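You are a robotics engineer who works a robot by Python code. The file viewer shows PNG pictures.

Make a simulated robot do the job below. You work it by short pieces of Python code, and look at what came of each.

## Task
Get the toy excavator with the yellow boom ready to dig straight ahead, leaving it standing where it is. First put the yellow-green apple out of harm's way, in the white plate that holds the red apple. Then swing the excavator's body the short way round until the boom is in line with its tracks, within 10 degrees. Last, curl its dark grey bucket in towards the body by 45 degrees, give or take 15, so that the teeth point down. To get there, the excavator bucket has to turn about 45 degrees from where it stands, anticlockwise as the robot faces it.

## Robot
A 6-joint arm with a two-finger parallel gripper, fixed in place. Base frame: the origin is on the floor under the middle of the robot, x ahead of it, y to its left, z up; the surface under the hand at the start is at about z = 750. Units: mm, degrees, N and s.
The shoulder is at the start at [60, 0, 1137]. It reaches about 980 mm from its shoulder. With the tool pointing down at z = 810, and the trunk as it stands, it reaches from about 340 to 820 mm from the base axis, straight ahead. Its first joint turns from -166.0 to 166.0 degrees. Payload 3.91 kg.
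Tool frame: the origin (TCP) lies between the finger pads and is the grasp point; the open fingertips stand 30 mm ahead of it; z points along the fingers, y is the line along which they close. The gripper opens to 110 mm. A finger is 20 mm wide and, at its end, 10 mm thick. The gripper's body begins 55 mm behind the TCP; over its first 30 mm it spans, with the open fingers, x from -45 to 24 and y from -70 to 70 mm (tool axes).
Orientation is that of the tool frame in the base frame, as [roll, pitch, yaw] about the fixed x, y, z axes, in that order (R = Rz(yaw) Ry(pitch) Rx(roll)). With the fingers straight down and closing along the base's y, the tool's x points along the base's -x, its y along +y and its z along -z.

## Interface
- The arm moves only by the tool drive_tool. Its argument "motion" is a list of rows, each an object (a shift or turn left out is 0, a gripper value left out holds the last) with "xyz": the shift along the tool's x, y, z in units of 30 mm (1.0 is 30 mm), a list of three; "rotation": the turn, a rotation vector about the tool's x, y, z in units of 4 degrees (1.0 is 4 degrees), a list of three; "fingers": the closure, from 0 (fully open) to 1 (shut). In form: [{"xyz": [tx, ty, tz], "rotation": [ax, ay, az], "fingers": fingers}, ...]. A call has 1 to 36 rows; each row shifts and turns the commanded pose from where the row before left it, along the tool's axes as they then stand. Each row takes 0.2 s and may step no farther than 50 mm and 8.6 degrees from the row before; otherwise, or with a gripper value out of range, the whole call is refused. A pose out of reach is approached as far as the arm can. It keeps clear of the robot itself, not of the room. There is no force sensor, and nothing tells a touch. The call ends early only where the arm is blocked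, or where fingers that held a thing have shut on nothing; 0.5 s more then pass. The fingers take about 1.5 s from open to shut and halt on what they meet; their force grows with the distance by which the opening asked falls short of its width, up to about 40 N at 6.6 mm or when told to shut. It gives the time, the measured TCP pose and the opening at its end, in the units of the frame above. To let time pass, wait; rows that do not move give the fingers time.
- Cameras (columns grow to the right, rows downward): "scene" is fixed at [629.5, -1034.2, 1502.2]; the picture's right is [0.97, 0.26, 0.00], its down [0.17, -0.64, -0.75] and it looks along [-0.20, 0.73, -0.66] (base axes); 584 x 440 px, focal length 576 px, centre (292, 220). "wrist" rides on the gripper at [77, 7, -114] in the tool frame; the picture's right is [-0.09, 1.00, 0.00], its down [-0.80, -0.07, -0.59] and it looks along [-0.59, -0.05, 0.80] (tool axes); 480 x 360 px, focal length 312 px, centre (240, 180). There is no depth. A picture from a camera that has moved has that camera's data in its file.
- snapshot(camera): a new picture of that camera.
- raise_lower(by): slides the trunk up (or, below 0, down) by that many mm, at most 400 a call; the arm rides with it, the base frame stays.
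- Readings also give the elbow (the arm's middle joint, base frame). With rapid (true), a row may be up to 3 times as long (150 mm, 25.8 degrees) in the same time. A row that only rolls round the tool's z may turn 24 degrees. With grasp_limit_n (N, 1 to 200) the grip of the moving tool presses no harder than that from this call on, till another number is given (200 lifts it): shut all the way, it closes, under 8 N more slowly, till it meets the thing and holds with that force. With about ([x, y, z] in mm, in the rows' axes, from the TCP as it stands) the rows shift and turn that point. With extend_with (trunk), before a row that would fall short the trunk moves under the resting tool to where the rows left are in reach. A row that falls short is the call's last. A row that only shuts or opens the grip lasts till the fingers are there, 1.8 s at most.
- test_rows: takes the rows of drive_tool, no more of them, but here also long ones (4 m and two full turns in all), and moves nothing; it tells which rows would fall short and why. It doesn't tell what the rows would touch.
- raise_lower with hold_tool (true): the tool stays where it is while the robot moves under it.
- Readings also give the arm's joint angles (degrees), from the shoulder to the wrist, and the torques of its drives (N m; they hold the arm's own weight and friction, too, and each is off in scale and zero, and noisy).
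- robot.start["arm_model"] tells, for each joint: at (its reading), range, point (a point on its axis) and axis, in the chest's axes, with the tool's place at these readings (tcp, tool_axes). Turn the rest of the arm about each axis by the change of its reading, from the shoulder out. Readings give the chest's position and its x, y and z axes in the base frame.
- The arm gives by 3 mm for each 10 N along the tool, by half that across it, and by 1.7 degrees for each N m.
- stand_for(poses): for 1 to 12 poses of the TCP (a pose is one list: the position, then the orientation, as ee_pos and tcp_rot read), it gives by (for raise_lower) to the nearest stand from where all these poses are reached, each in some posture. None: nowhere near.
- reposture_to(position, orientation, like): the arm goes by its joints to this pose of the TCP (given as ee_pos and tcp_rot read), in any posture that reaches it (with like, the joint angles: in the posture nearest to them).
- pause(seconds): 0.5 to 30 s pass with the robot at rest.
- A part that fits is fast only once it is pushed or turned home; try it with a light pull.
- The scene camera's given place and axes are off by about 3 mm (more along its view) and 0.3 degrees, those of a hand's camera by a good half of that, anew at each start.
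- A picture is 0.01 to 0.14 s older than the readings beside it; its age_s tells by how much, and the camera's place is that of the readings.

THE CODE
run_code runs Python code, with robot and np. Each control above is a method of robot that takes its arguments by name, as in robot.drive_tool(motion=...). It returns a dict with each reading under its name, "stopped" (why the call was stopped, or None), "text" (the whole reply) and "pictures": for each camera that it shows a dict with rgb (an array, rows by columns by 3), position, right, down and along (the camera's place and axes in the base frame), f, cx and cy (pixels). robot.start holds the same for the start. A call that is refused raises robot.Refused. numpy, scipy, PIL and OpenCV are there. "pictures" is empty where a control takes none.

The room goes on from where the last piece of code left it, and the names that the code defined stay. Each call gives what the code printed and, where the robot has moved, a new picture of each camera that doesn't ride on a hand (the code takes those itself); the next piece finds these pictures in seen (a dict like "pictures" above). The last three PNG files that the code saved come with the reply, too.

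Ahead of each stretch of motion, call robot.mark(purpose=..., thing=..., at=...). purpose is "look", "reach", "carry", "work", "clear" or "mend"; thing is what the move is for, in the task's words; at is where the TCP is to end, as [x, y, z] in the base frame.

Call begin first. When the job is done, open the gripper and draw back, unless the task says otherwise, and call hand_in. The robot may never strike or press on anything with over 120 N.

Request:
begin()

```text
The code runs in /workdir/runs/start0.
clock: 0.0
ee_pos: [417.9, -219.9, 1123.4]
tcp_rot: [180.0, 0.0, 180.0]
opening: 110.1
joint angles: [31.4, 9.6, 0.0, 118.1, 0.0, 52.3, -31.4]
joint torques: [-0.5, -15.52, -1.4, -5.78, 0.0, 0.06, 0.01]
elbow: [148.3, -54.1, 1524.2]
trunk travel left (down, up): [-562.0, 48.0]
chest position: [0.3, -0.3, 1137.4]
chest axes: [[1.0, 0.0, -0.0001], [0.0, 1.0, 0.0], [0.0001, 0.0, 1.0]]
at 0 s; pictures: scene
```

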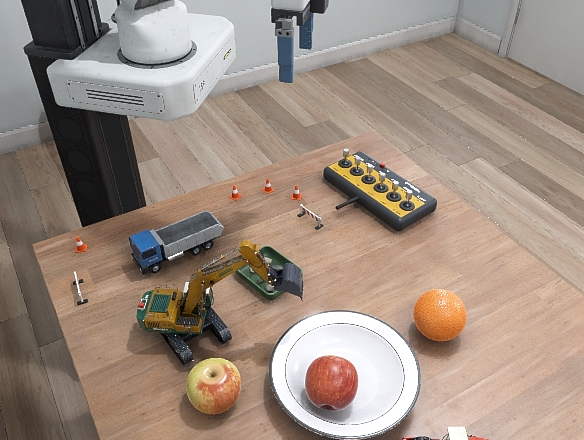

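```python
from PIL import Image
import json
print({k:v for k,v in robot.start.items() if k not in('pictures',)})
s=robot.snapshot(camera='scene'); w=robot.snapshot(camera='wrist')
def cam(r,n): return r['pictures'][n]
S0=cam(s,'scene');W0=cam(w,'wrist')
def save(c,name,box=None,k=2):
    im=Image.fromarray(np.asarray(c['rgb']).astype(np.uint8))
    if box: im=im.crop(box)
    im=im.resize((int(im.width*k),int(im.height*k)),Image.LANCZOS); im.save(name)
save(S0,'s0.png',k=2.5);save(W0,'w0.png',k=3);save(S0,'s0c.png',(110,190,330,380),6)
print({k:v for k,v in W0.items() if k!='rgb'});print({k:v for k,v in S0.items() if k!='rgb'})
```

```text
{'stopped': None, 'text': 'clock: 0.0\nee_pos: [417.9, -219.9, 1123.4]\ntcp_rot: [180.0, 0.0, 180.0]\nopening: 110.1\njoint angles: [31.4, 9.6, 0.0, 118.1, 0.0, 52.3, -31.4]\njoint torques: [-0.5, -15.52, -1.4, -5.78, 0.0, 0.06, 0.01]\nelbow: [148.3, -54.1, 1524.2]\ntrunk travel left (down, up): [-562.0, 48.0]\nchest position: [0.3, -0.3, 1137.4]\nchest axes: [[1.0, 0.0, -0.0001], [0.0, 1.0, 0.0], [0.0001, 0.0, 1.0]]', 'clock': 0.0, 'ee_pos': [417.9, -219.9, 1123.4], 'tcp_rot': [180.0, 0.0, 180.0], 'opening': 110.1, 'joint angles': [31.4, 9.6, 0.0, 118.1, 0.0, 52.3, -31.4], 'joint torques': [-0.5, -15.52, -1.4, -5.78, 0.0, 0.06, 0.01], 'elbow': [148.3, -54.1, 1524.2], 'trunk travel left (down, up)': [-562.0, 48.0], 'chest position': [0.3, -0.3, 1137.4], 'chest axes': [[1.0, 0.0, -0.0001], [0.0, 1.0, 0.0], [0.0001, 0.0, 1.0]], 'arm_model': {'at': [31.36, 9.61, 0.0, 118.12, 0.0, 52.27, -31.37], 'range': [[-164.0, 164.0], [-84.0, 118.0], [0.0, 0.0], [2.0, 147.0], [-164.0, 164.0], [-115.0, 115.0], [-172.0, 172.0]], 'point': [[59.9, 0.0, -159.8], [59.9, 0.0, 0.2], [77.0, -10.4, 118.5], [148.7, -54.1, 388.2], [248.4, -114.9, 345.7], [418.4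, -218.5, 191.7], [418.4, -218.5, 121.7]], 'axis': [[0.0001, 0.0, -1.0], [0.5204, 0.8539, 0.0], [0.0, 0.0, 0.0], [0.5204, 0.8539, 0.0], [0.6754, -0.4116, -0.6119], [0.5204, 0.8539, 0.0], [0.0001, 0.0, -1.0]], 'slides': [False, False, False, False, False, False, False], 'tcp': [418.4, -218.5, -13.3], 'tool_axes': [[-1.0, -0.0001, -0.0001], [-0.0001, 1.0, 0.0], [0.0001, 0.0, -1.0]]}}
{'position': array([ 341. , -211.8, 1237.2]), 'right': array([0.086 , 0.9963, 0.0017]), 'down': array([ 0.8004, -0.0702,  0.5952]), 'along': array([ 0.5931, -0.0499, -0.8035]), 'f': 312.3, 'cx': 240.0, 'cy': 180.0, 'age_s': 0.038}
{'position': array([  629.5, -1034.2,  1502.2]), 'right': array([0.9656, 0.26  , 0.    ]), 'down': array([ 0.1712, -0.6357, -0.7527]), 'along': array([-0.1957,  0.7268, -0.6584]), 'f': 576.4, 'cx': 292.0, 'cy': 220.0, 'age_s': 0.036}
at 0 s; pictures: s0.png, w0.png, s0c.png
```

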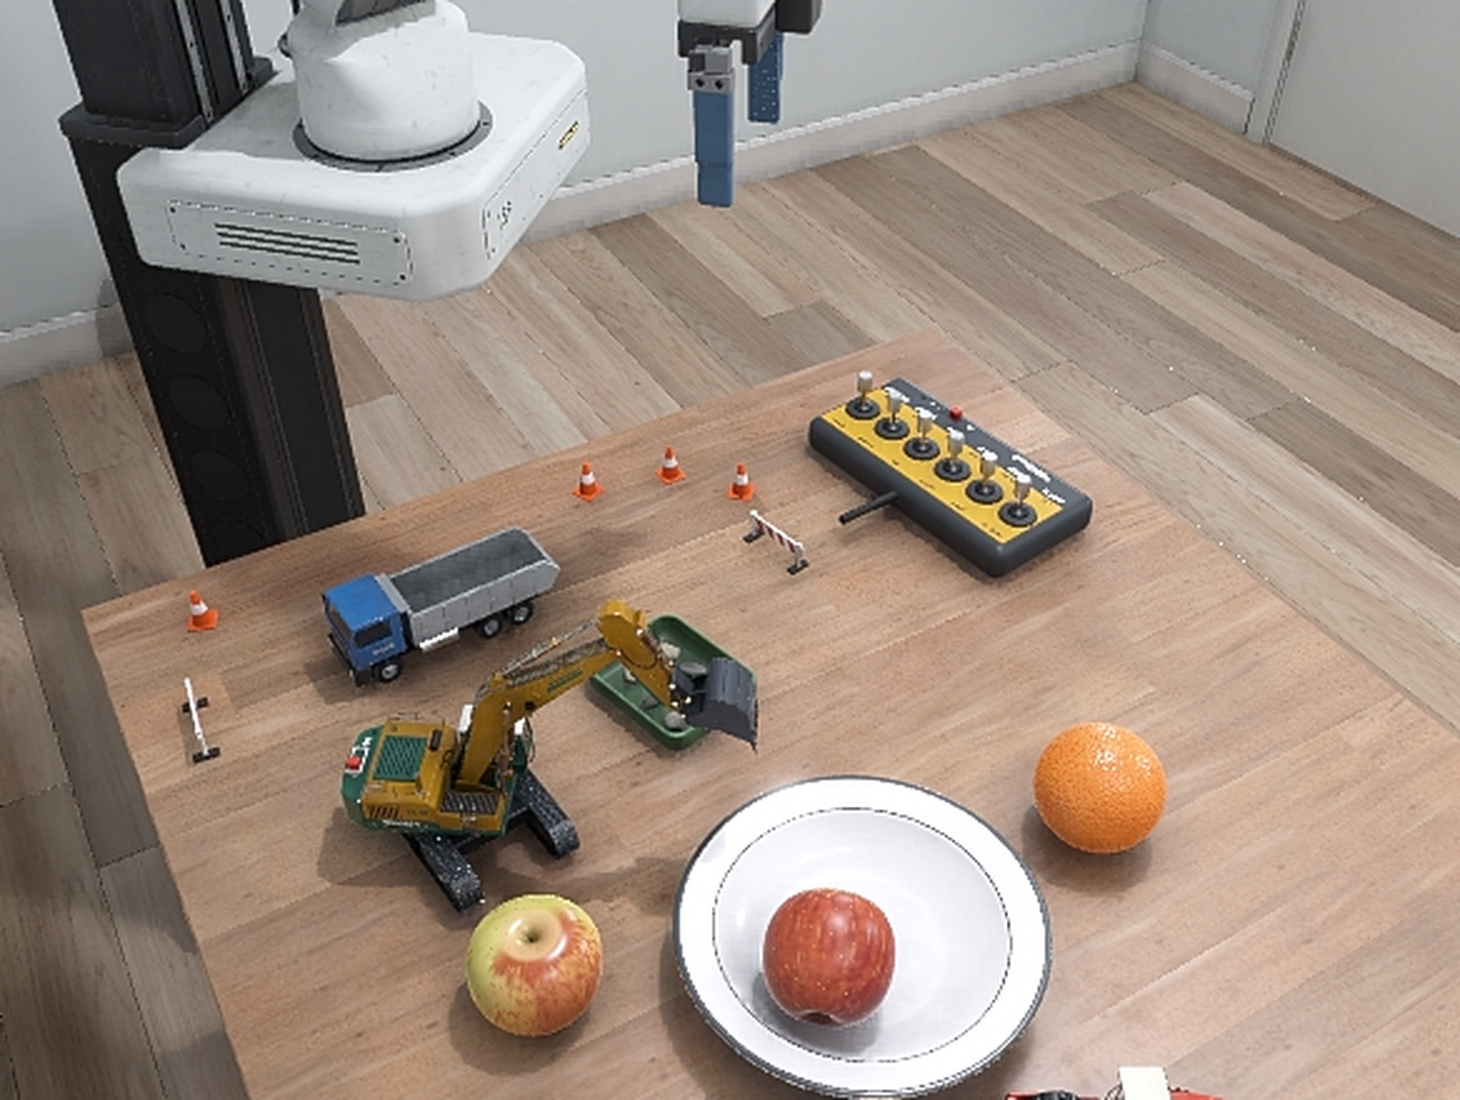

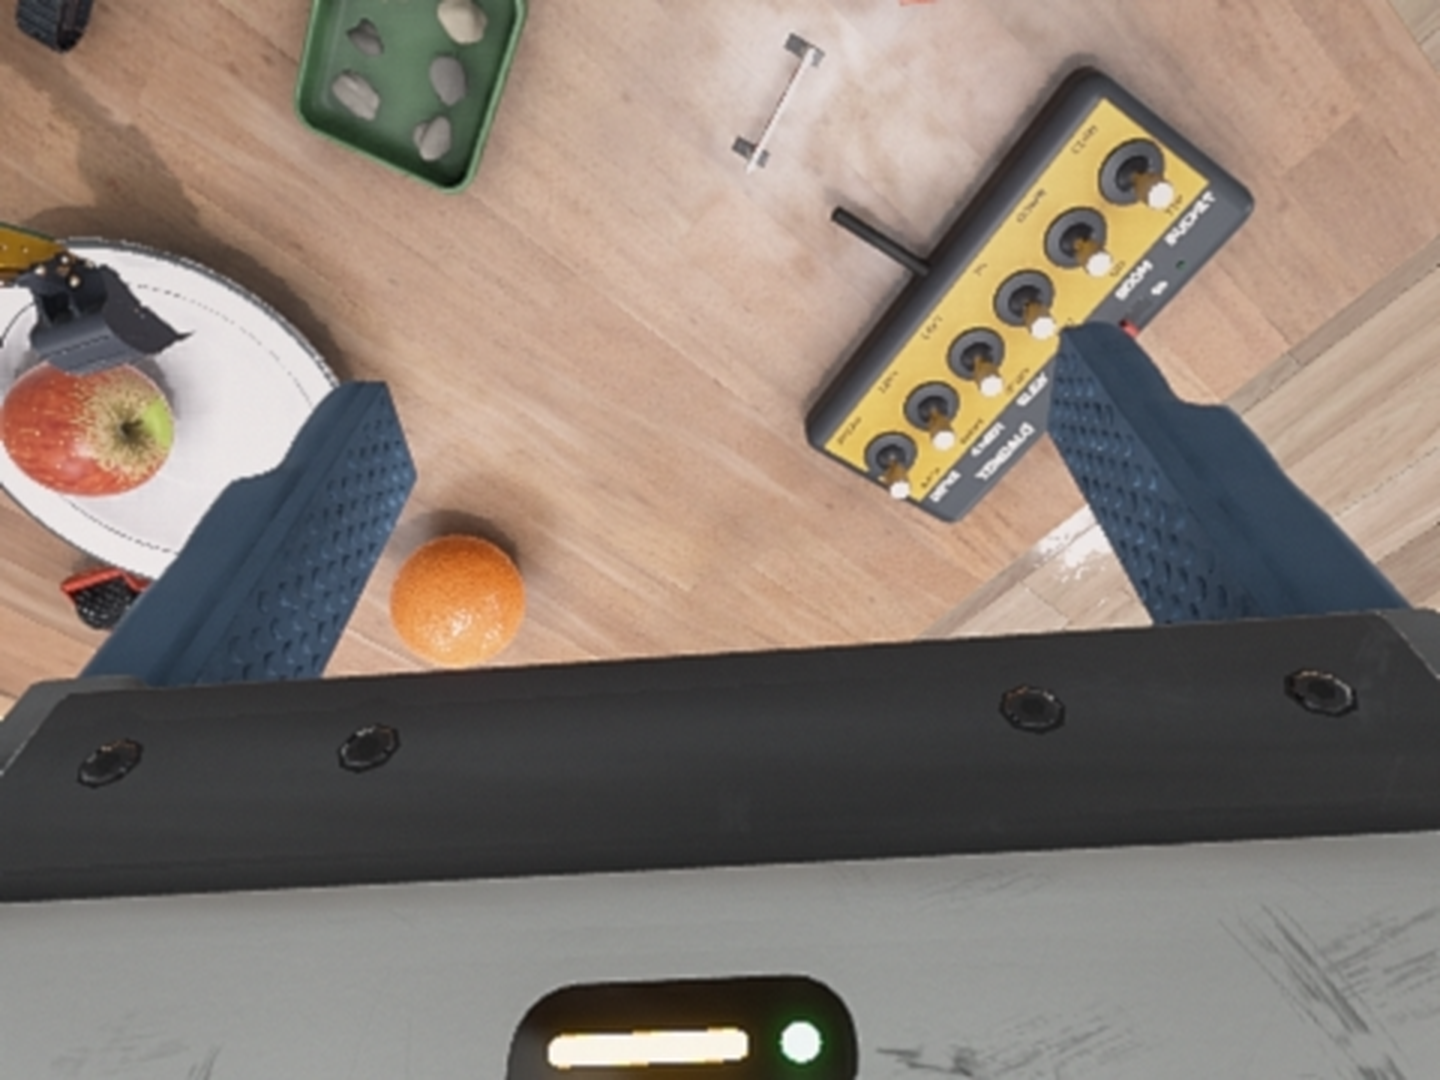

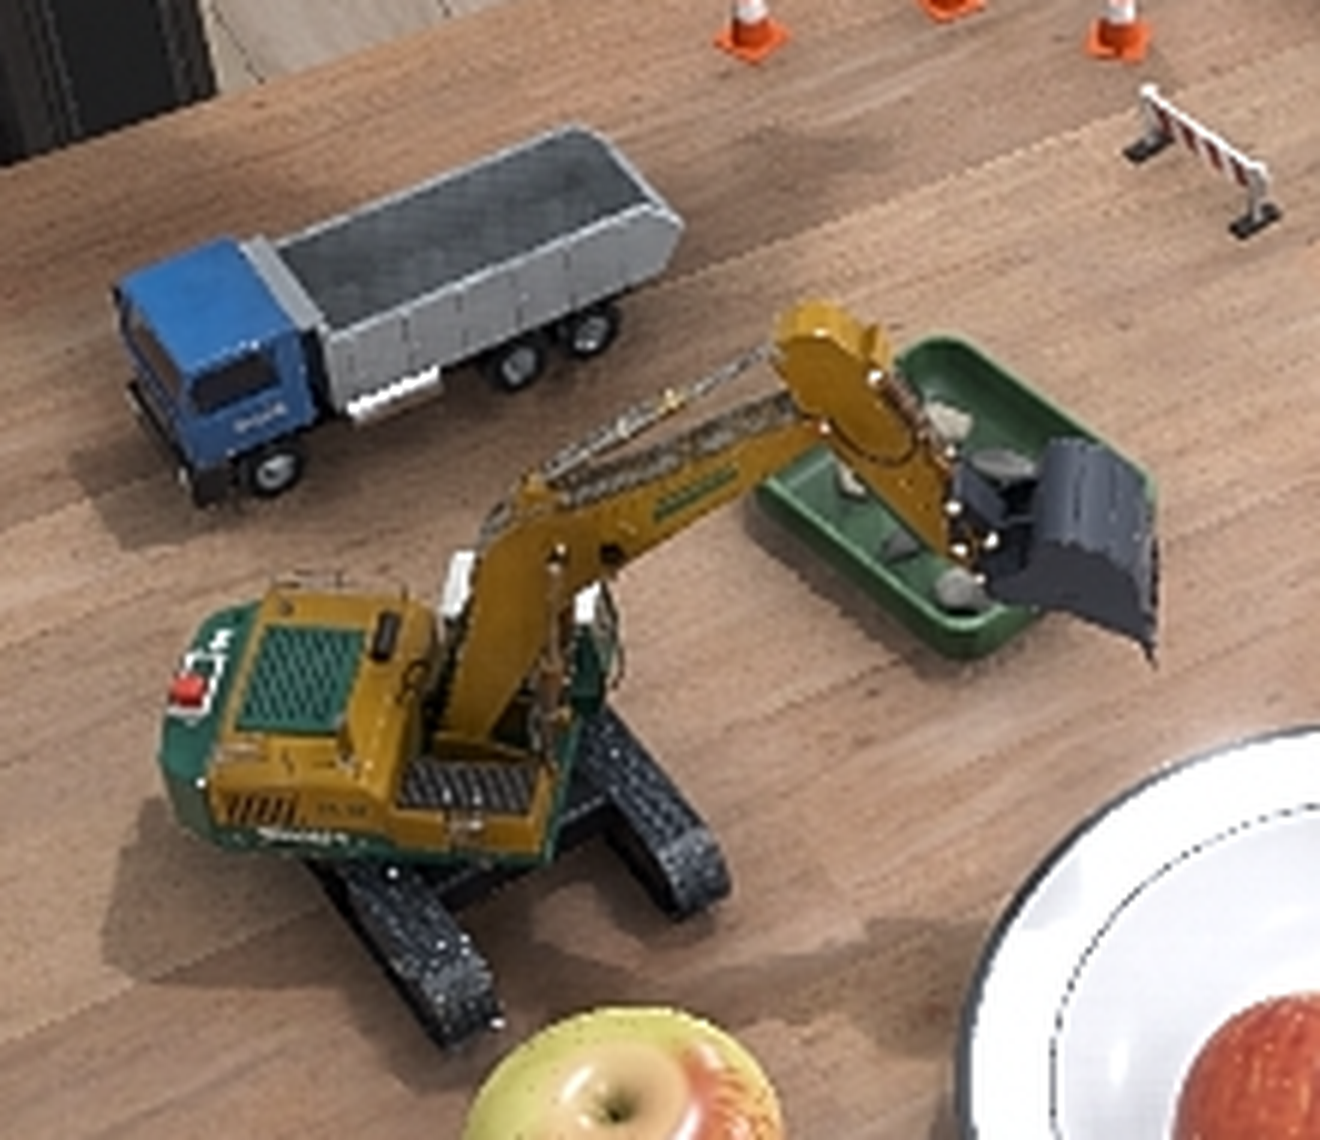

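```python
from scipy.spatial.transform import Rotation as Rot, Slerp
def ray(c,u,v):
    d=np.array(c['along'])+np.array(c['right'])*(u-c['cx'])/c['f']+np.array(c['down'])*(v-c['cy'])/c['f']
    return np.array(c['position'],float),d/np.linalg.norm(d)
def onz(c,u,v,z):
    p,d=ray(c,u,v); return p+d*(z-p[2])/d[2]
def proj(c,P):
    q=np.array(P,float)-c['position']; z=q@c['along']
    return np.stack([c['cx']+c['f']*(q@c['right'])/z,c['cy']+c['f']*(q@c['down'])/z],-1)
def tri(*obs):
    A=np.zeros((3,3));b=np.zeros(3)
    for c,u,v in obs:
        p,d=ray(c,u,v);M=np.eye(3)-np.outer(d,d);A+=M;b+=M@p
    P=np.linalg.solve(A,b)
    return P.round(1),[ (proj(c,P)-[u,v]).round(1).tolist() for c,u,v in obs]
np.set_printoptions(suppress=True,precision=2)
def avg(name,n=6):
    cs=[robot.snapshot(camera=name)['pictures'][name] for i in range(n)]
    c=dict(cs[-1]);c['rgb']=np.mean([np.asarray(x['rgb'],float) for x in cs],0);return c
print('orange',tri((S0,1100/2.5,787/2.5),(W0,458/3,600/3)))
print('red apple',tri((S0,829/2.5,955/2.5),(W0,87/3,426/3)))
print('antenna tip',tri((S0,842/2.5,519/2.5),(W0,838/3,214/3)))
print('barrier foot',tri((S0,797/2.5,567/2.5),(W0,751/3,153/3)))
print('barrier foot2',tri((S0,753/2.5,537/2.5),(W0,804/3,50/3)))
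print('y apple',onz(S0,535/2.5,964/2.5,787))
for n,(u,v) in dict(t1=(462,1030),t1b=(340,870),t2=(700,900),t2b=(600,730)).items():
    print(n,onz(S0,110+u/6,190+v/6,765))
S0=avg('scene');W0=avg('wrist')
save(S0,'a.png',(170,290,440,440),5);save(W0,'b.png',(260,10,430,185),7);save(S0,'c.png',(120,230,320,380),7)
print(robot.snapshot(camera='scene')['text'])
```

```text
orange (array([ 703. , -406.4,  789.8]), [[0.2, -0.1], [-0.1, -0.2]])
red apple (array([ 562.9, -573.2,  793.4]), [[-0.3, 0.1], [0.2, 0.3]])
antenna tip (array([ 489.4, -166.5,  770.9]), [[0.9, -0.3], [-0.6, -1.2]])
barrier foot (array([ 462.9, -206.9,  748.4]), [[0.9, -0.2], [-0.6, -1.1]])
barrier foot2 (array([ 419.9, -178.8,  746.4]), [[0.7, -0.1], [-0.4, -1.1]])
y apple [ 402.85 -618.01  787.  ]
t1 [ 341.47 -576.88  765.  ]
t1b [ 290.79 -538.74  765.  ]
t2 [ 385.75 -523.21  765.  ]
t2b [ 339.74 -476.43  765.  ]
taken
at 0 s; pictures: a.png, b.png, c.png
```

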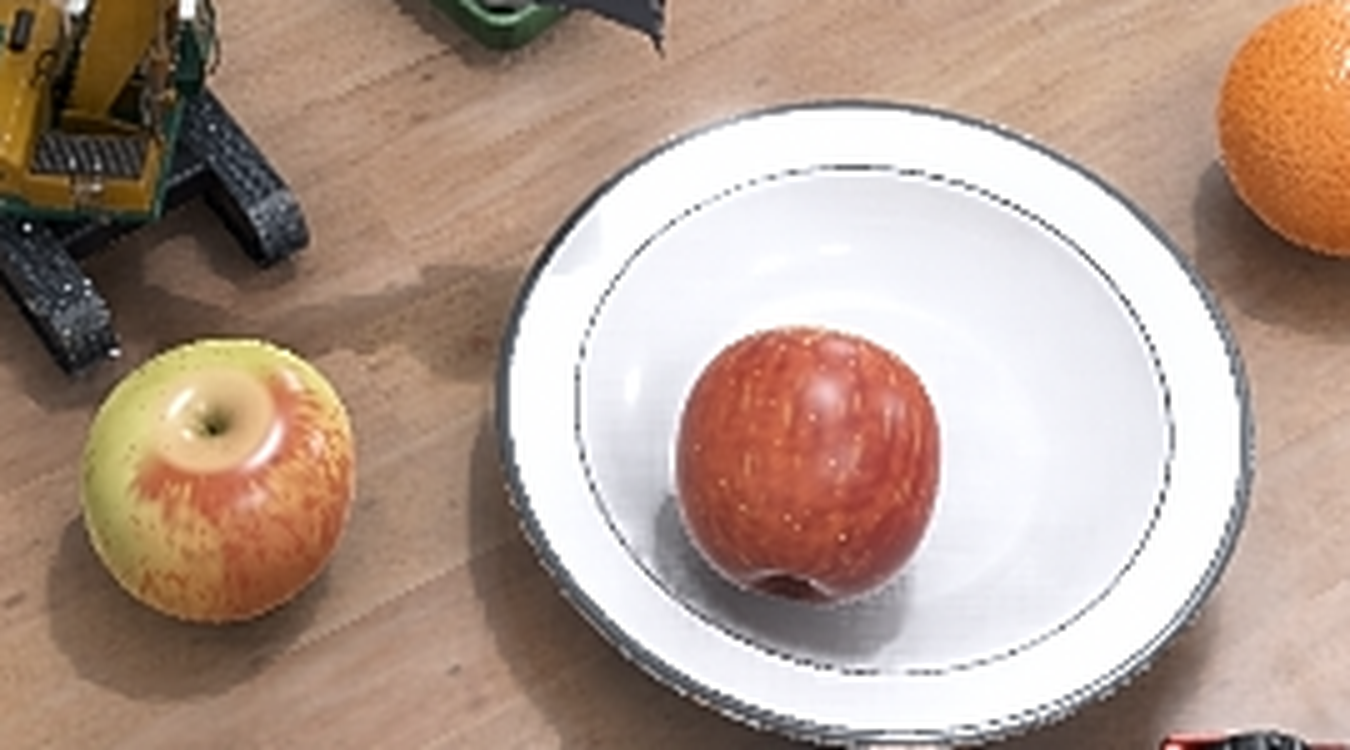

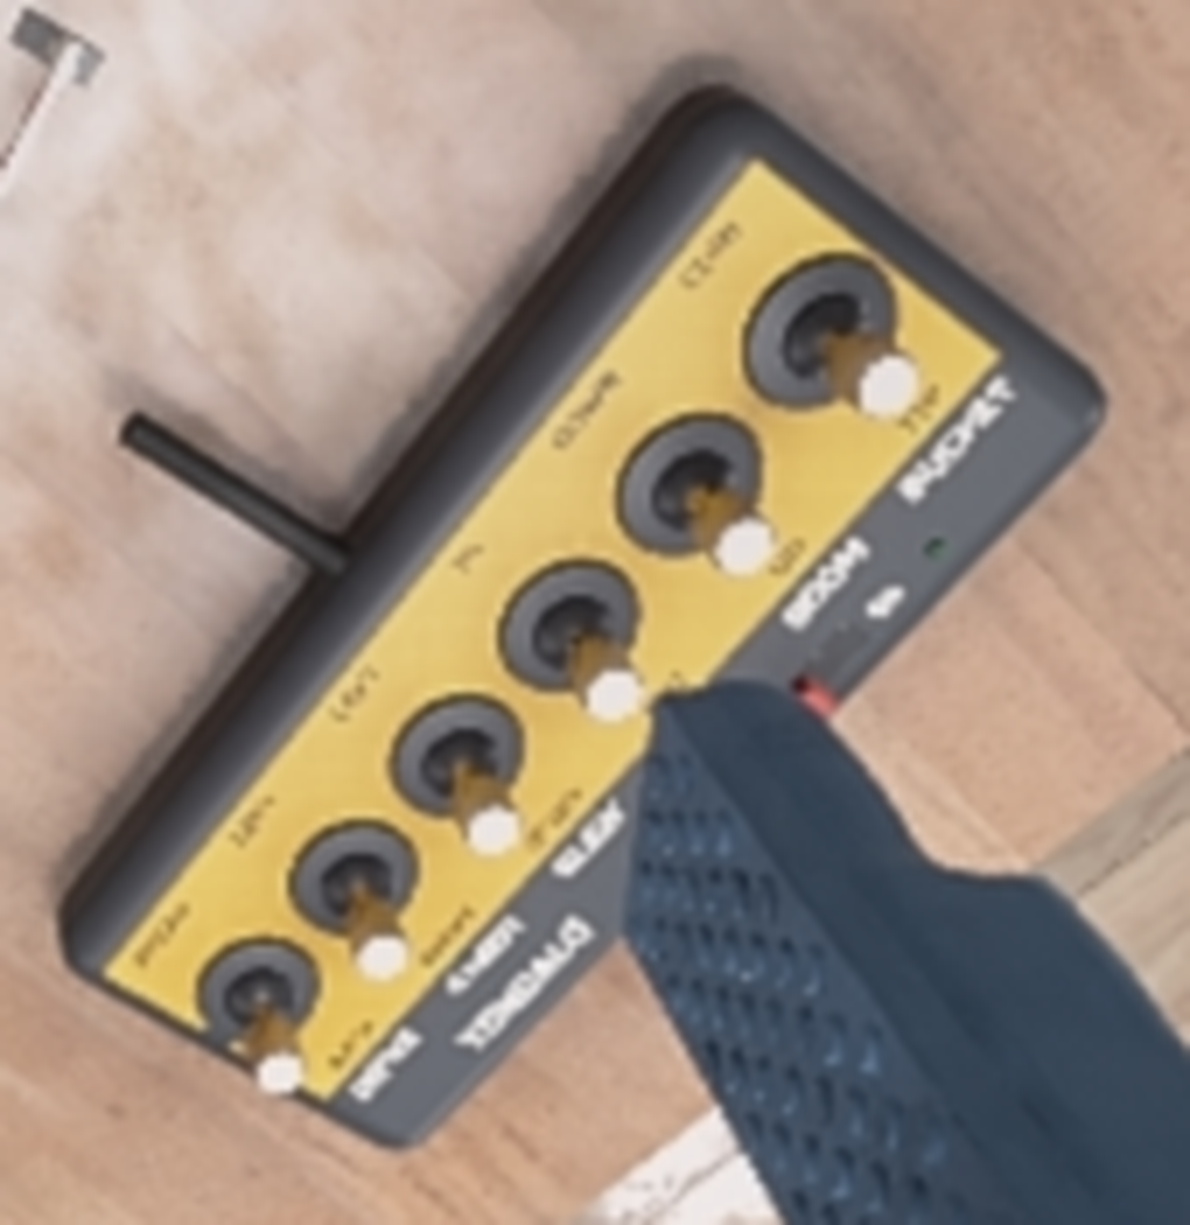

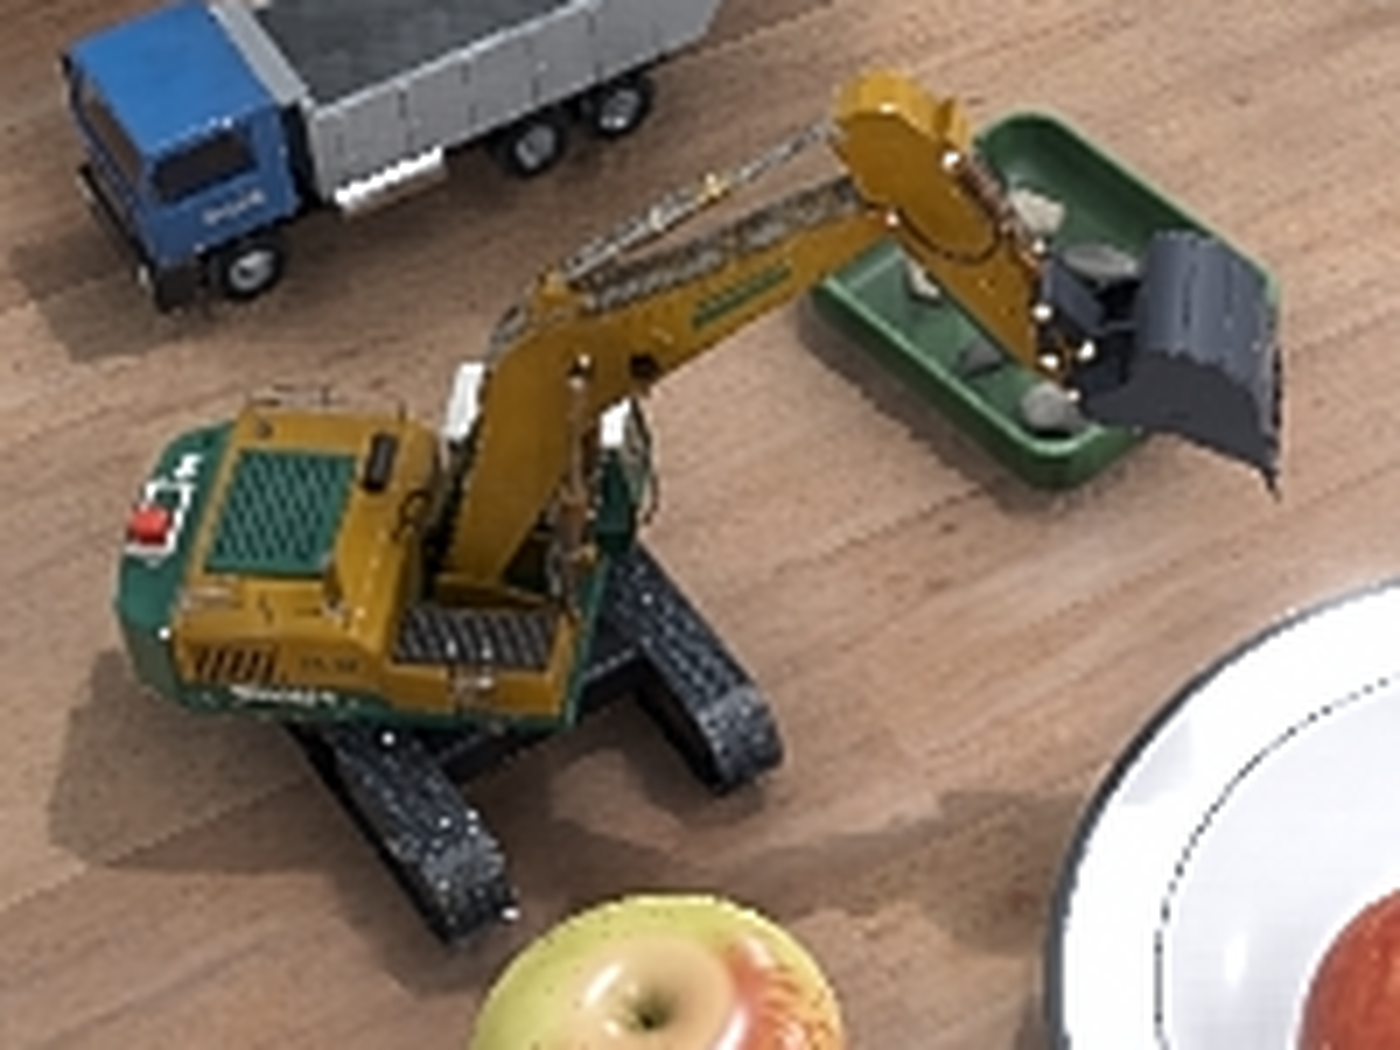

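```python
save(W0,'a.png',(0,65,130,215),9)
save(S0,'b.png',(230,230,320,310),14)
```

```text
at 0 s; pictures: a.png, b.png
```

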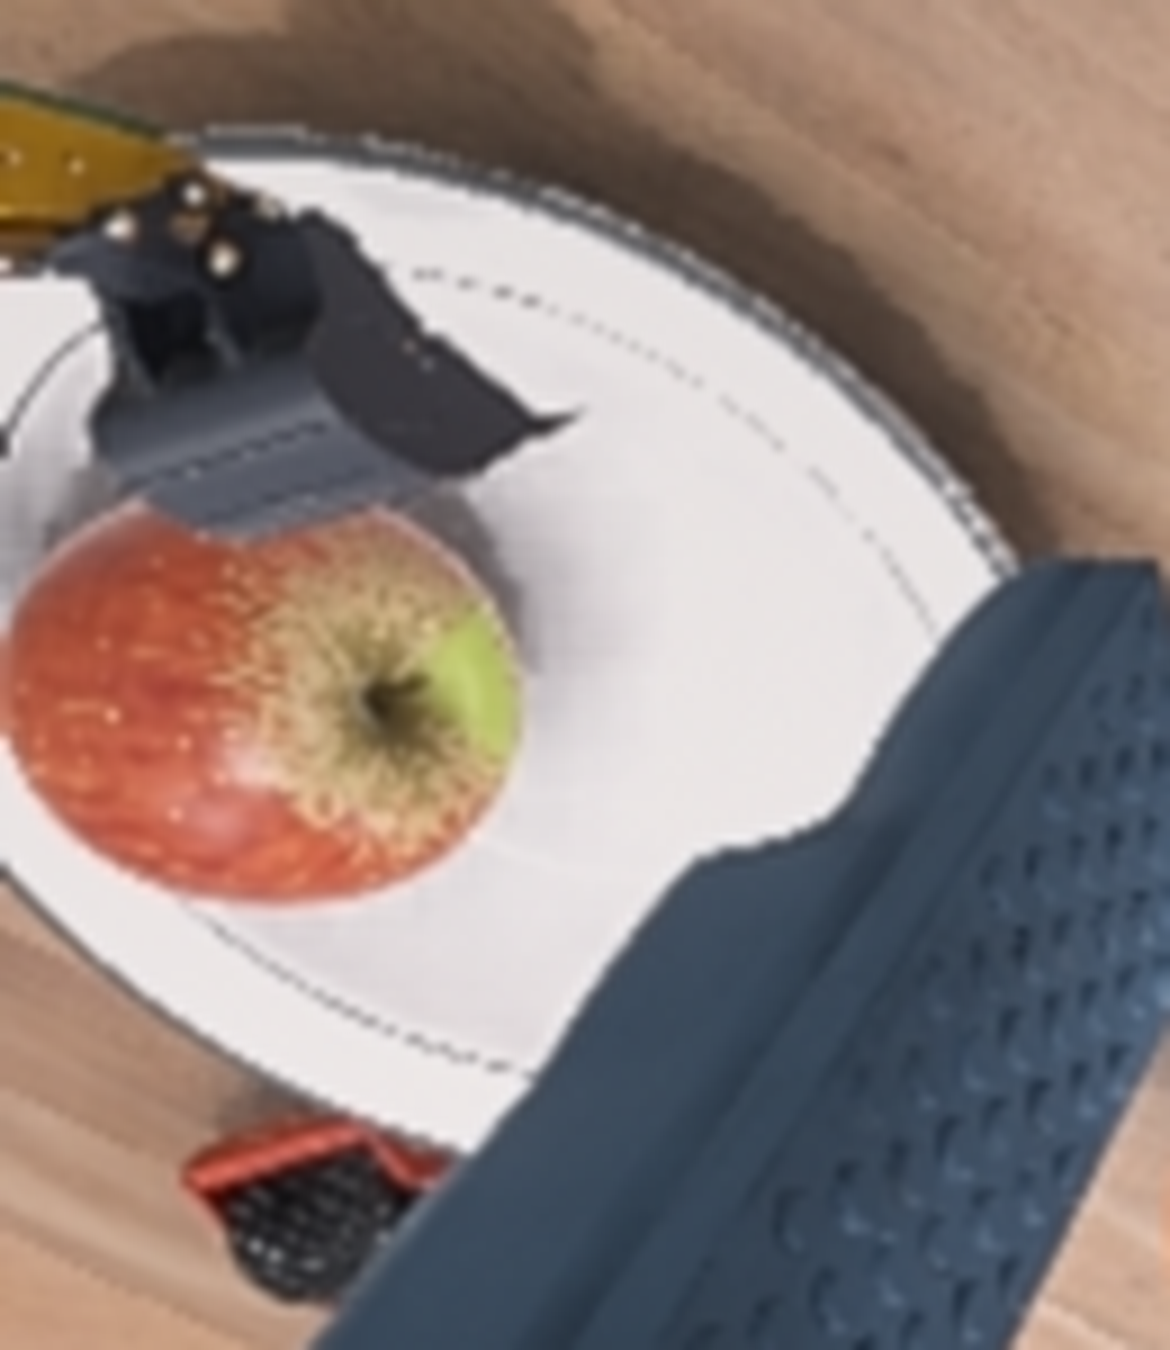

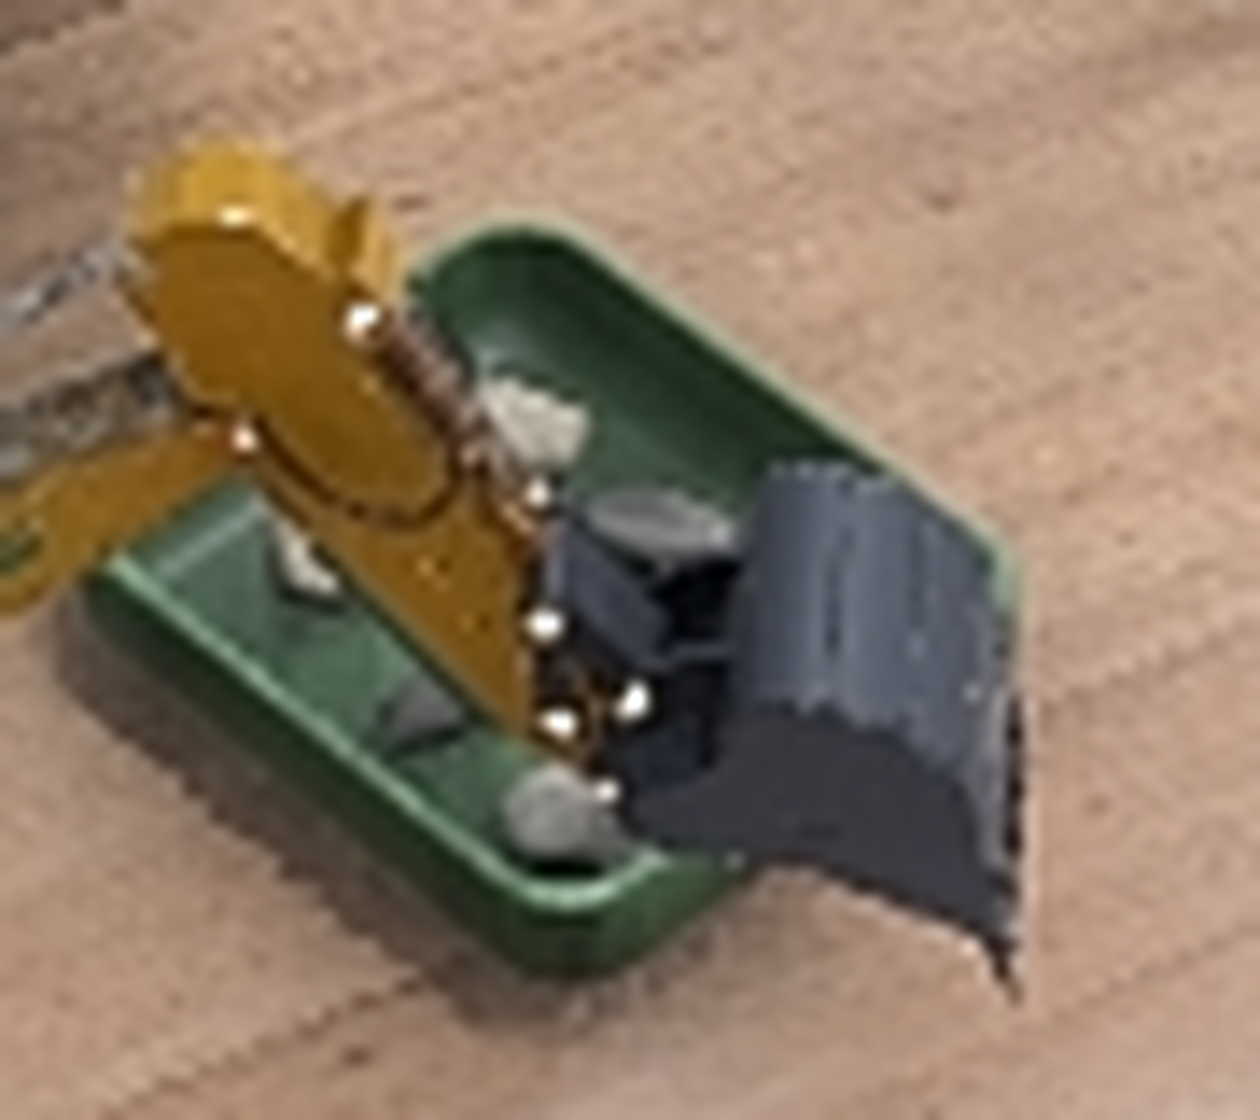

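```python
from scipy.optimize import least_squares
sp=lambda u,v:(S0,230+u/14,230+v/14); wp=lambda u,v:(W0,u/9,65+v/9)
for n,a,b in [('rod',(545,624),(120,228)),('linkstick',(558,722),(194,191)),('linkb',(632,700),(223,258)),('pivot',(605,792),(268,207)),('tooth',(1018,998),(585,410))]:
    print(n,tri(sp(*a),wp(*b)))
# plate rim
rimS=[(497,390),(540,255),(660,148),(850,101),(1050,148),(1190,268),(1254,440),(1190,618),(1060,710),(700,698),(560,560)]
rimS=[(170+u/5,290+v/5) for u,v in rimS]
rimW=[(300,135),(500,180),(700,272),(900,440),(1000,555),(0,872),(150,1000),(300,1090),(440,1150)]
rimW=[(u/9,65+v/9) for u,v in rimW]
def fitc(sets,x0):
    def r(p): return [np.hypot(*(onz(c,u,v,p[2])[:2]-p[:2]))-p[3] for c,pts in sets for u,v in pts]
    o=least_squares(r,x0);return o.x,o.fun
print(fitc([(S0,rimS),(W0,rimW)],[570,-560,780,100]))
inS=[(577,400),(650,242),(860,166),(1080,245),(1172,440),(1100,605),(900,674),(680,595)]
inS=[(170+u/5,290+v/5) for u,v in inS]
inW=[(430,274),(530,298),(690,378),(820,478),(900,570),(215,927),(370,1020),(495,1066),(30,395)]
inW=[(u/9,65+v/9) for u,v in inW]
print(fitc([(S0,inS),(W0,inW)],[570,-560,780,100]))
for nm,P,w in [('red',[562.9,-573.2,793.4],(942-676)/5),('yel',[403,-618,787],(355-82)/5)]:
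    print(nm,w*((np.array(P)-S0['position'])@S0['along'])/S0['f'])
print(onz(S0,170+219/5,290+480/5,785),onz(S0,170+212/5,290+425/5,808))
print('bottom ring',[onz(S0,170+u/5,290+v/5,757) for u,v in [(1035,460),(860,300),(950,610)]])
```

```text
rod (array([ 447.3, -481.5,  888.2]), [[1.0, -0.1], [-1.0, -1.1]])
linkstick (array([ 448.1, -481. ,  873. ]), [[0.9, -0.1], [-0.9, -1.0]])
linkb (array([ 455.9, -479.1,  876.6]), [[1.0, -0.1], [-1.0, -1.1]])
pivot (array([ 453.5, -480. ,  862.6]), [[1.4, -0.1], [-1.3, -1.5]])
tooth (array([ 497.2, -469.4,  831.2]), [[1.8, -0.3], [-1.5, -1.8]])
(array([ 576.13, -540.86,  786.66,  108.75]), array([ 0.91,  0.52, -0.38, -0.1 ,  0.09, -0.69,  0.71,  0.41, -0.34,
        0.98, -2.68,  1.18,  0.42,  0.25, -1.34,  0.05,  0.19, -0.75,
       -0.48,  1.05]))
(array([ 576.91, -540.49,  781.59,   86.81]), array([ 0.43, -0.23, -0.46,  0.21, -0.81,  0.73, -0.17, -0.96,  0.11,
        0.53, -0.2 ,  0.03,  0.2 ,  0.28, -0.03,  0.25,  0.09]))
red 75.20013269951424
yel 77.45810339000695
[ 402.17 -617.53  785.  ] [ 401.27 -614.89  808.  ]
bottom ring [array([ 625.05, -531.83,  757.  ]), array([ 563.52, -488.93,  757.  ]), array([ 609.21, -586.88,  757.  ])]
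at 0 s; pictures: none, as the robot has not moved
```

```python
R0=Rot.from_euler('xyz',[180,0,180],degrees=True)
def Rpsi(psi,tilt=0): return Rot.from_euler('z',psi,degrees=True)*R0*Rot.from_euler('y',tilt,degrees=True)
last=robot.start
def pose(r=None):
    r=r or last
    return np.array(r['ee_pos'],float),Rot.from_euler('xyz',r['tcp_rot'],degrees=True)
def rows_from(poses,start,fingers=None):
    p,R=start;rows=[]
    for i,(q,Q) in enumerate(poses):
        row={'xyz':(R.inv().apply(q-p)/30).tolist(),'rotation':((R.inv()*Q).as_rotvec(degrees=True)/4).tolist()}
        if fingers is not None: row['fingers']=float(fingers[i] if hasattr(fingers,'__len__') else fingers)
        rows.append(row);p,R=q,Q
    return rows
from scipy.ndimage import gaussian_filter1d
def path(wps,start,v=40,w=7.5,blend=20):
    P=[start[0]]+[np.array(a,float) for a,b in wps];Rs=[start[1]]+[b for a,b in wps]
    L=[0]
    for i in range(len(wps)):
        L.append(L[-1]+max(np.linalg.norm(P[i+1]-P[i])/v,np.degrees((Rs[i].inv()*Rs[i+1]).magnitude())/w,1e-3))
    sl=Slerp(L,Rot.concatenate(Rs));P=np.array(P)
    s=np.linspace(0,L[-1],1001);D=np.stack([np.interp(s,L,P[:,k]) for k in range(3)],1)
    if len(wps)>1 and blend>0:
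        E=np.vstack([2*D[0]-D[:0:-1],D,2*D[-1]-D[-2::-1]])
        D=gaussian_filter1d(E,min(200,blend/v/L[-1]*1000),axis=0)[1000:2001]
    n=int(np.ceil(L[-1]+2))
    wt=np.minimum(1,np.minimum(np.arange(1,n+1),np.arange(n,0,-1))/3);t=np.clip(np.cumsum(wt)/wt.sum()*L[-1],0,L[-1])
    return [(np.array([np.interp(x,s,D[:,k]) for k in range(3)]),sl(x)) for x in t]
cmd=pose()
def run(ps,fingers=None,**kw):
    global last,cmd
    rows=rows_from(ps,cmd,fingers)
    last=robot.drive_tool(motion=rows,**kw);cmd=ps[-1]
    print(len(rows),'rows; stopped',last['stopped'],'pos',last['ee_pos'],'rot',last['tcp_rot'],'open',last['opening'],'err',pose()[0]-cmd[0],(cmd[1].inv()*pose()[1]).as_rotvec(degrees=True),'\n j',last['joint angles'],'\n tq',last['joint torques'])
    return last
def test(ps): print(robot.test_rows(motion=rows_from(ps,cmd))['text'])
ps=path([((404,-570,1060),Rpsi(80))],cmd)
test(ps+[(np.array([402,-617,920.]),Rpsi(90)),(np.array([402,-617,803.]),Rpsi(90)),(np.array([402,-617,900.]),Rpsi(90)),(np.array([594,-499,900.]),Rpsi(67)),(np.array([594,-499,810.]),Rpsi(67))])
```

```text
every row is in reach
at 0 s; pictures: scene
```

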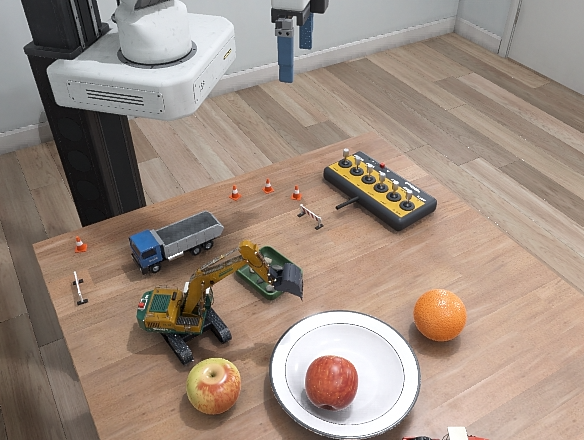

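```python
robot.mark(purpose='reach',thing='yellow-green apple',at=[402,-617,803])
run(path([((403,-600,1010),Rpsi(88))],cmd),0)
W1=avg('wrist');save(W1,'w1.png',k=3)
```

```text
14 rows; stopped None pos [404.7, -597.9, 1008.7] rot [179.9, 0.1, -91.8] open 110.1 err [ 1.7  2.1 -1.3] [-0.1 -0.1 -0.2] 
 j [60.1, 53.2, 0.0, 63.5, 0.0, 63.5, -148.3] 
 tq [-0.33, -33.31, -1.19, -6.06, -0.13, -0.09, 0.1]
at 3 s; pictures: scene, w1.png
```

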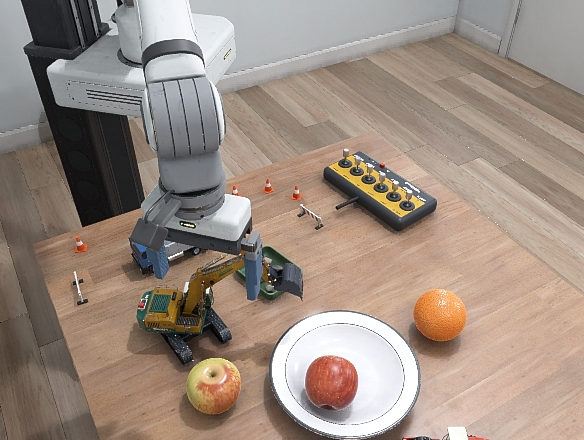

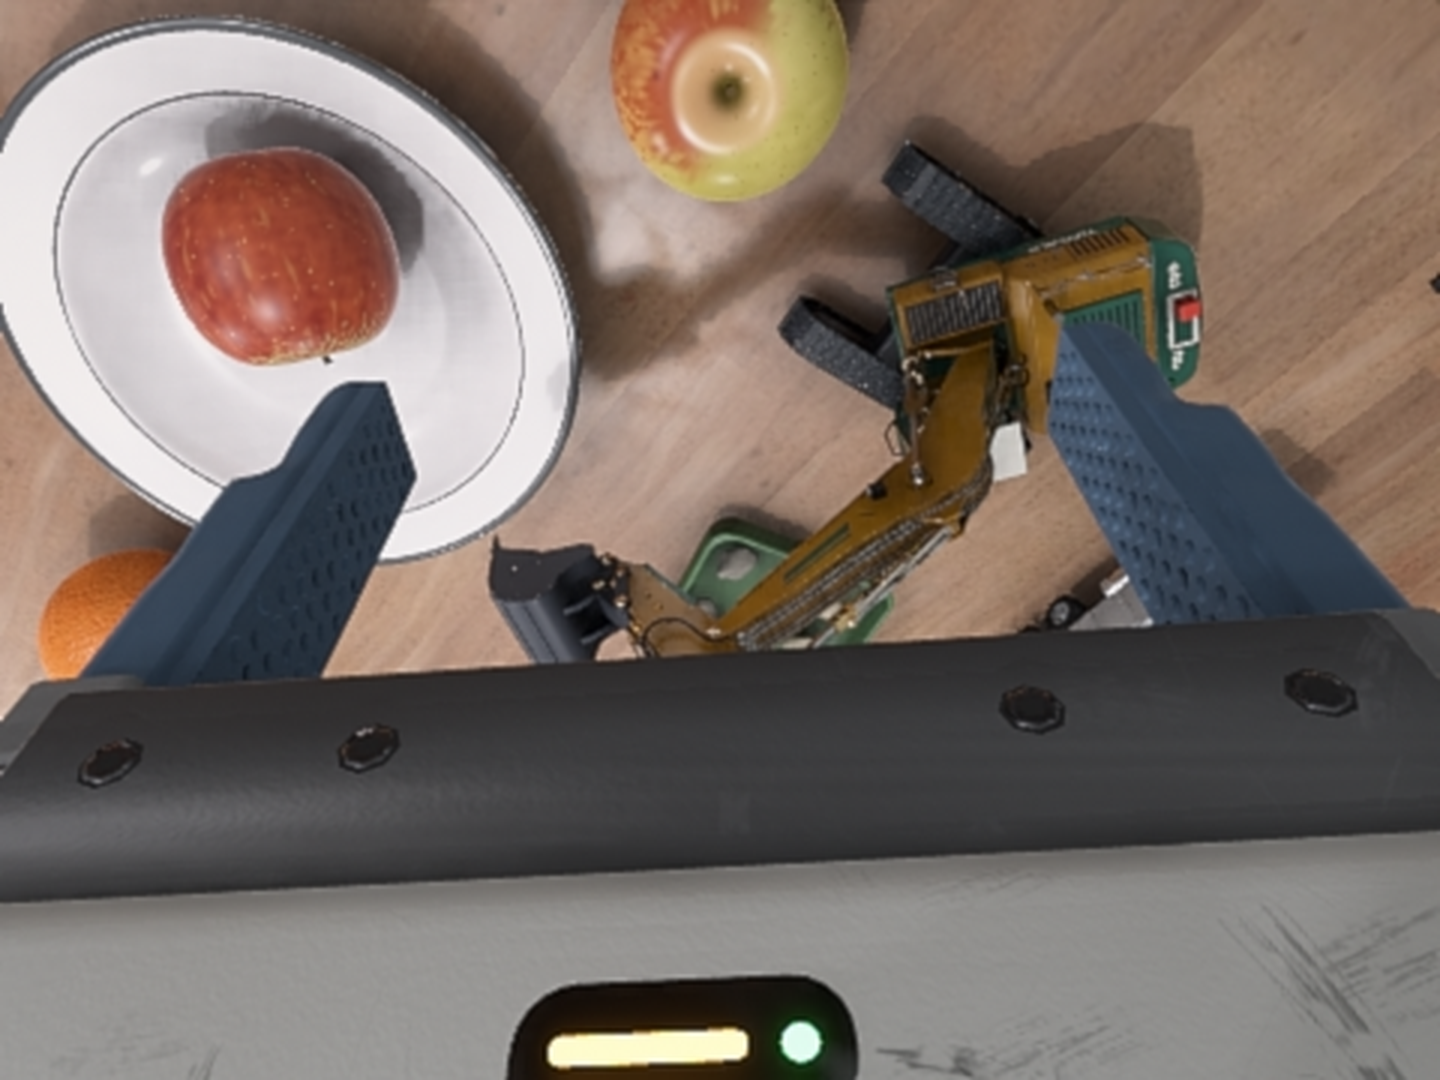

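```python
oW=[(612,70),(622,130),(660,180),(725,201),(790,183),(832,130),(848,65),(835,5),(625,5)]
oS=[(82,485),(100,410),(160,350),(230,339),(300,360),(345,420),(355,480),(335,560),(280,610),(220,623),(150,603),(100,550)]
obs=[(W1,u/3,v/3) for u,v in oW]+[(S0,170+u/5,290+v/5) for u,v in oS]
def fits(obs,x0):
    def r(p):
        o=[]
        for c,u,v in obs:
            q,d=ray(c,u,v);o.append(np.linalg.norm(np.cross(p[:3]-q,d))-p[3])
        return o
    o=least_squares(r,x0);return o.x,o.fun
print(fits(obs,[402,-617,785,38]))
print(tri((W1,729/3,91/3),(S0,170+212/5,290+428/5)))
rW=[(163,235),(190,175),(270,147),(340,168),(385,220),(400,285),(375,335),(320,360),(250,365),(190,315)]
rS=[(676,460),(700,378),(800,327),(890,352),(942,450),(915,545),(810,602),(715,560)]
print(fits([(W1,u/3,v/3) for u,v in rW]+[(S0,170+u/5,290+v/5) for u,v in rS],[563,-573,790,38]))
rim1=[(200,20),(60,65),(380,75),(510,195),(575,340),(540,480),(420,556),(90,450)]
print(fitc([(S0,rimS),(W0,rimW),(W1,[(u/3,v/3) for u,v in rim1])],[570,-560,780,100]))
save(W1,'a.png',(250,30,410,180),8);save(W1,'b.png',(150,160,260,230),12)
```

```text
(array([ 399.27, -613.08,  777.37,   39.36]), array([-0.92, -0.62, -0.72, -1.5 , -0.45, -0.29,  1.36,  2.3 ,  0.6 ,
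       -1.07, -0.13,  0.9 ,  0.01,  1.03,  0.38,  0.04,  1.4 ,  1.04,
       -0.23, -1.41, -1.74]))
(array([ 399.4, -614.4,  804.2]), [[-1.0, 1.1], [-0.9, 0.4]])
(array([ 562.94, -576.  ,  794.83,   37.77]), array([ 0.05,  0.91,  0.95,  1.57,  0.79,  1.39,  0.01, -2.83,  0.51,
       -1.26, -1.49,  0.07,  0.25,  1.89,  1.02, -0.76, -1.29, -1.78]))
(array([ 576.28, -541.67,  786.23,  108.89]), array([ 0.74,  0.85,  0.41,  0.94,  1.  , -0.21,  0.58, -0.32, -1.39,
       -0.12, -3.42,  1.16,  0.53,  0.49, -0.97,  0.47, -0.3 , -1.16,
       -0.8 ,  0.84,  2.79,  1.77,  0.87, -1.28,  0.02, -1.36, -2.19,
        0.02]))
at 3 s; pictures: a.png, b.png
```

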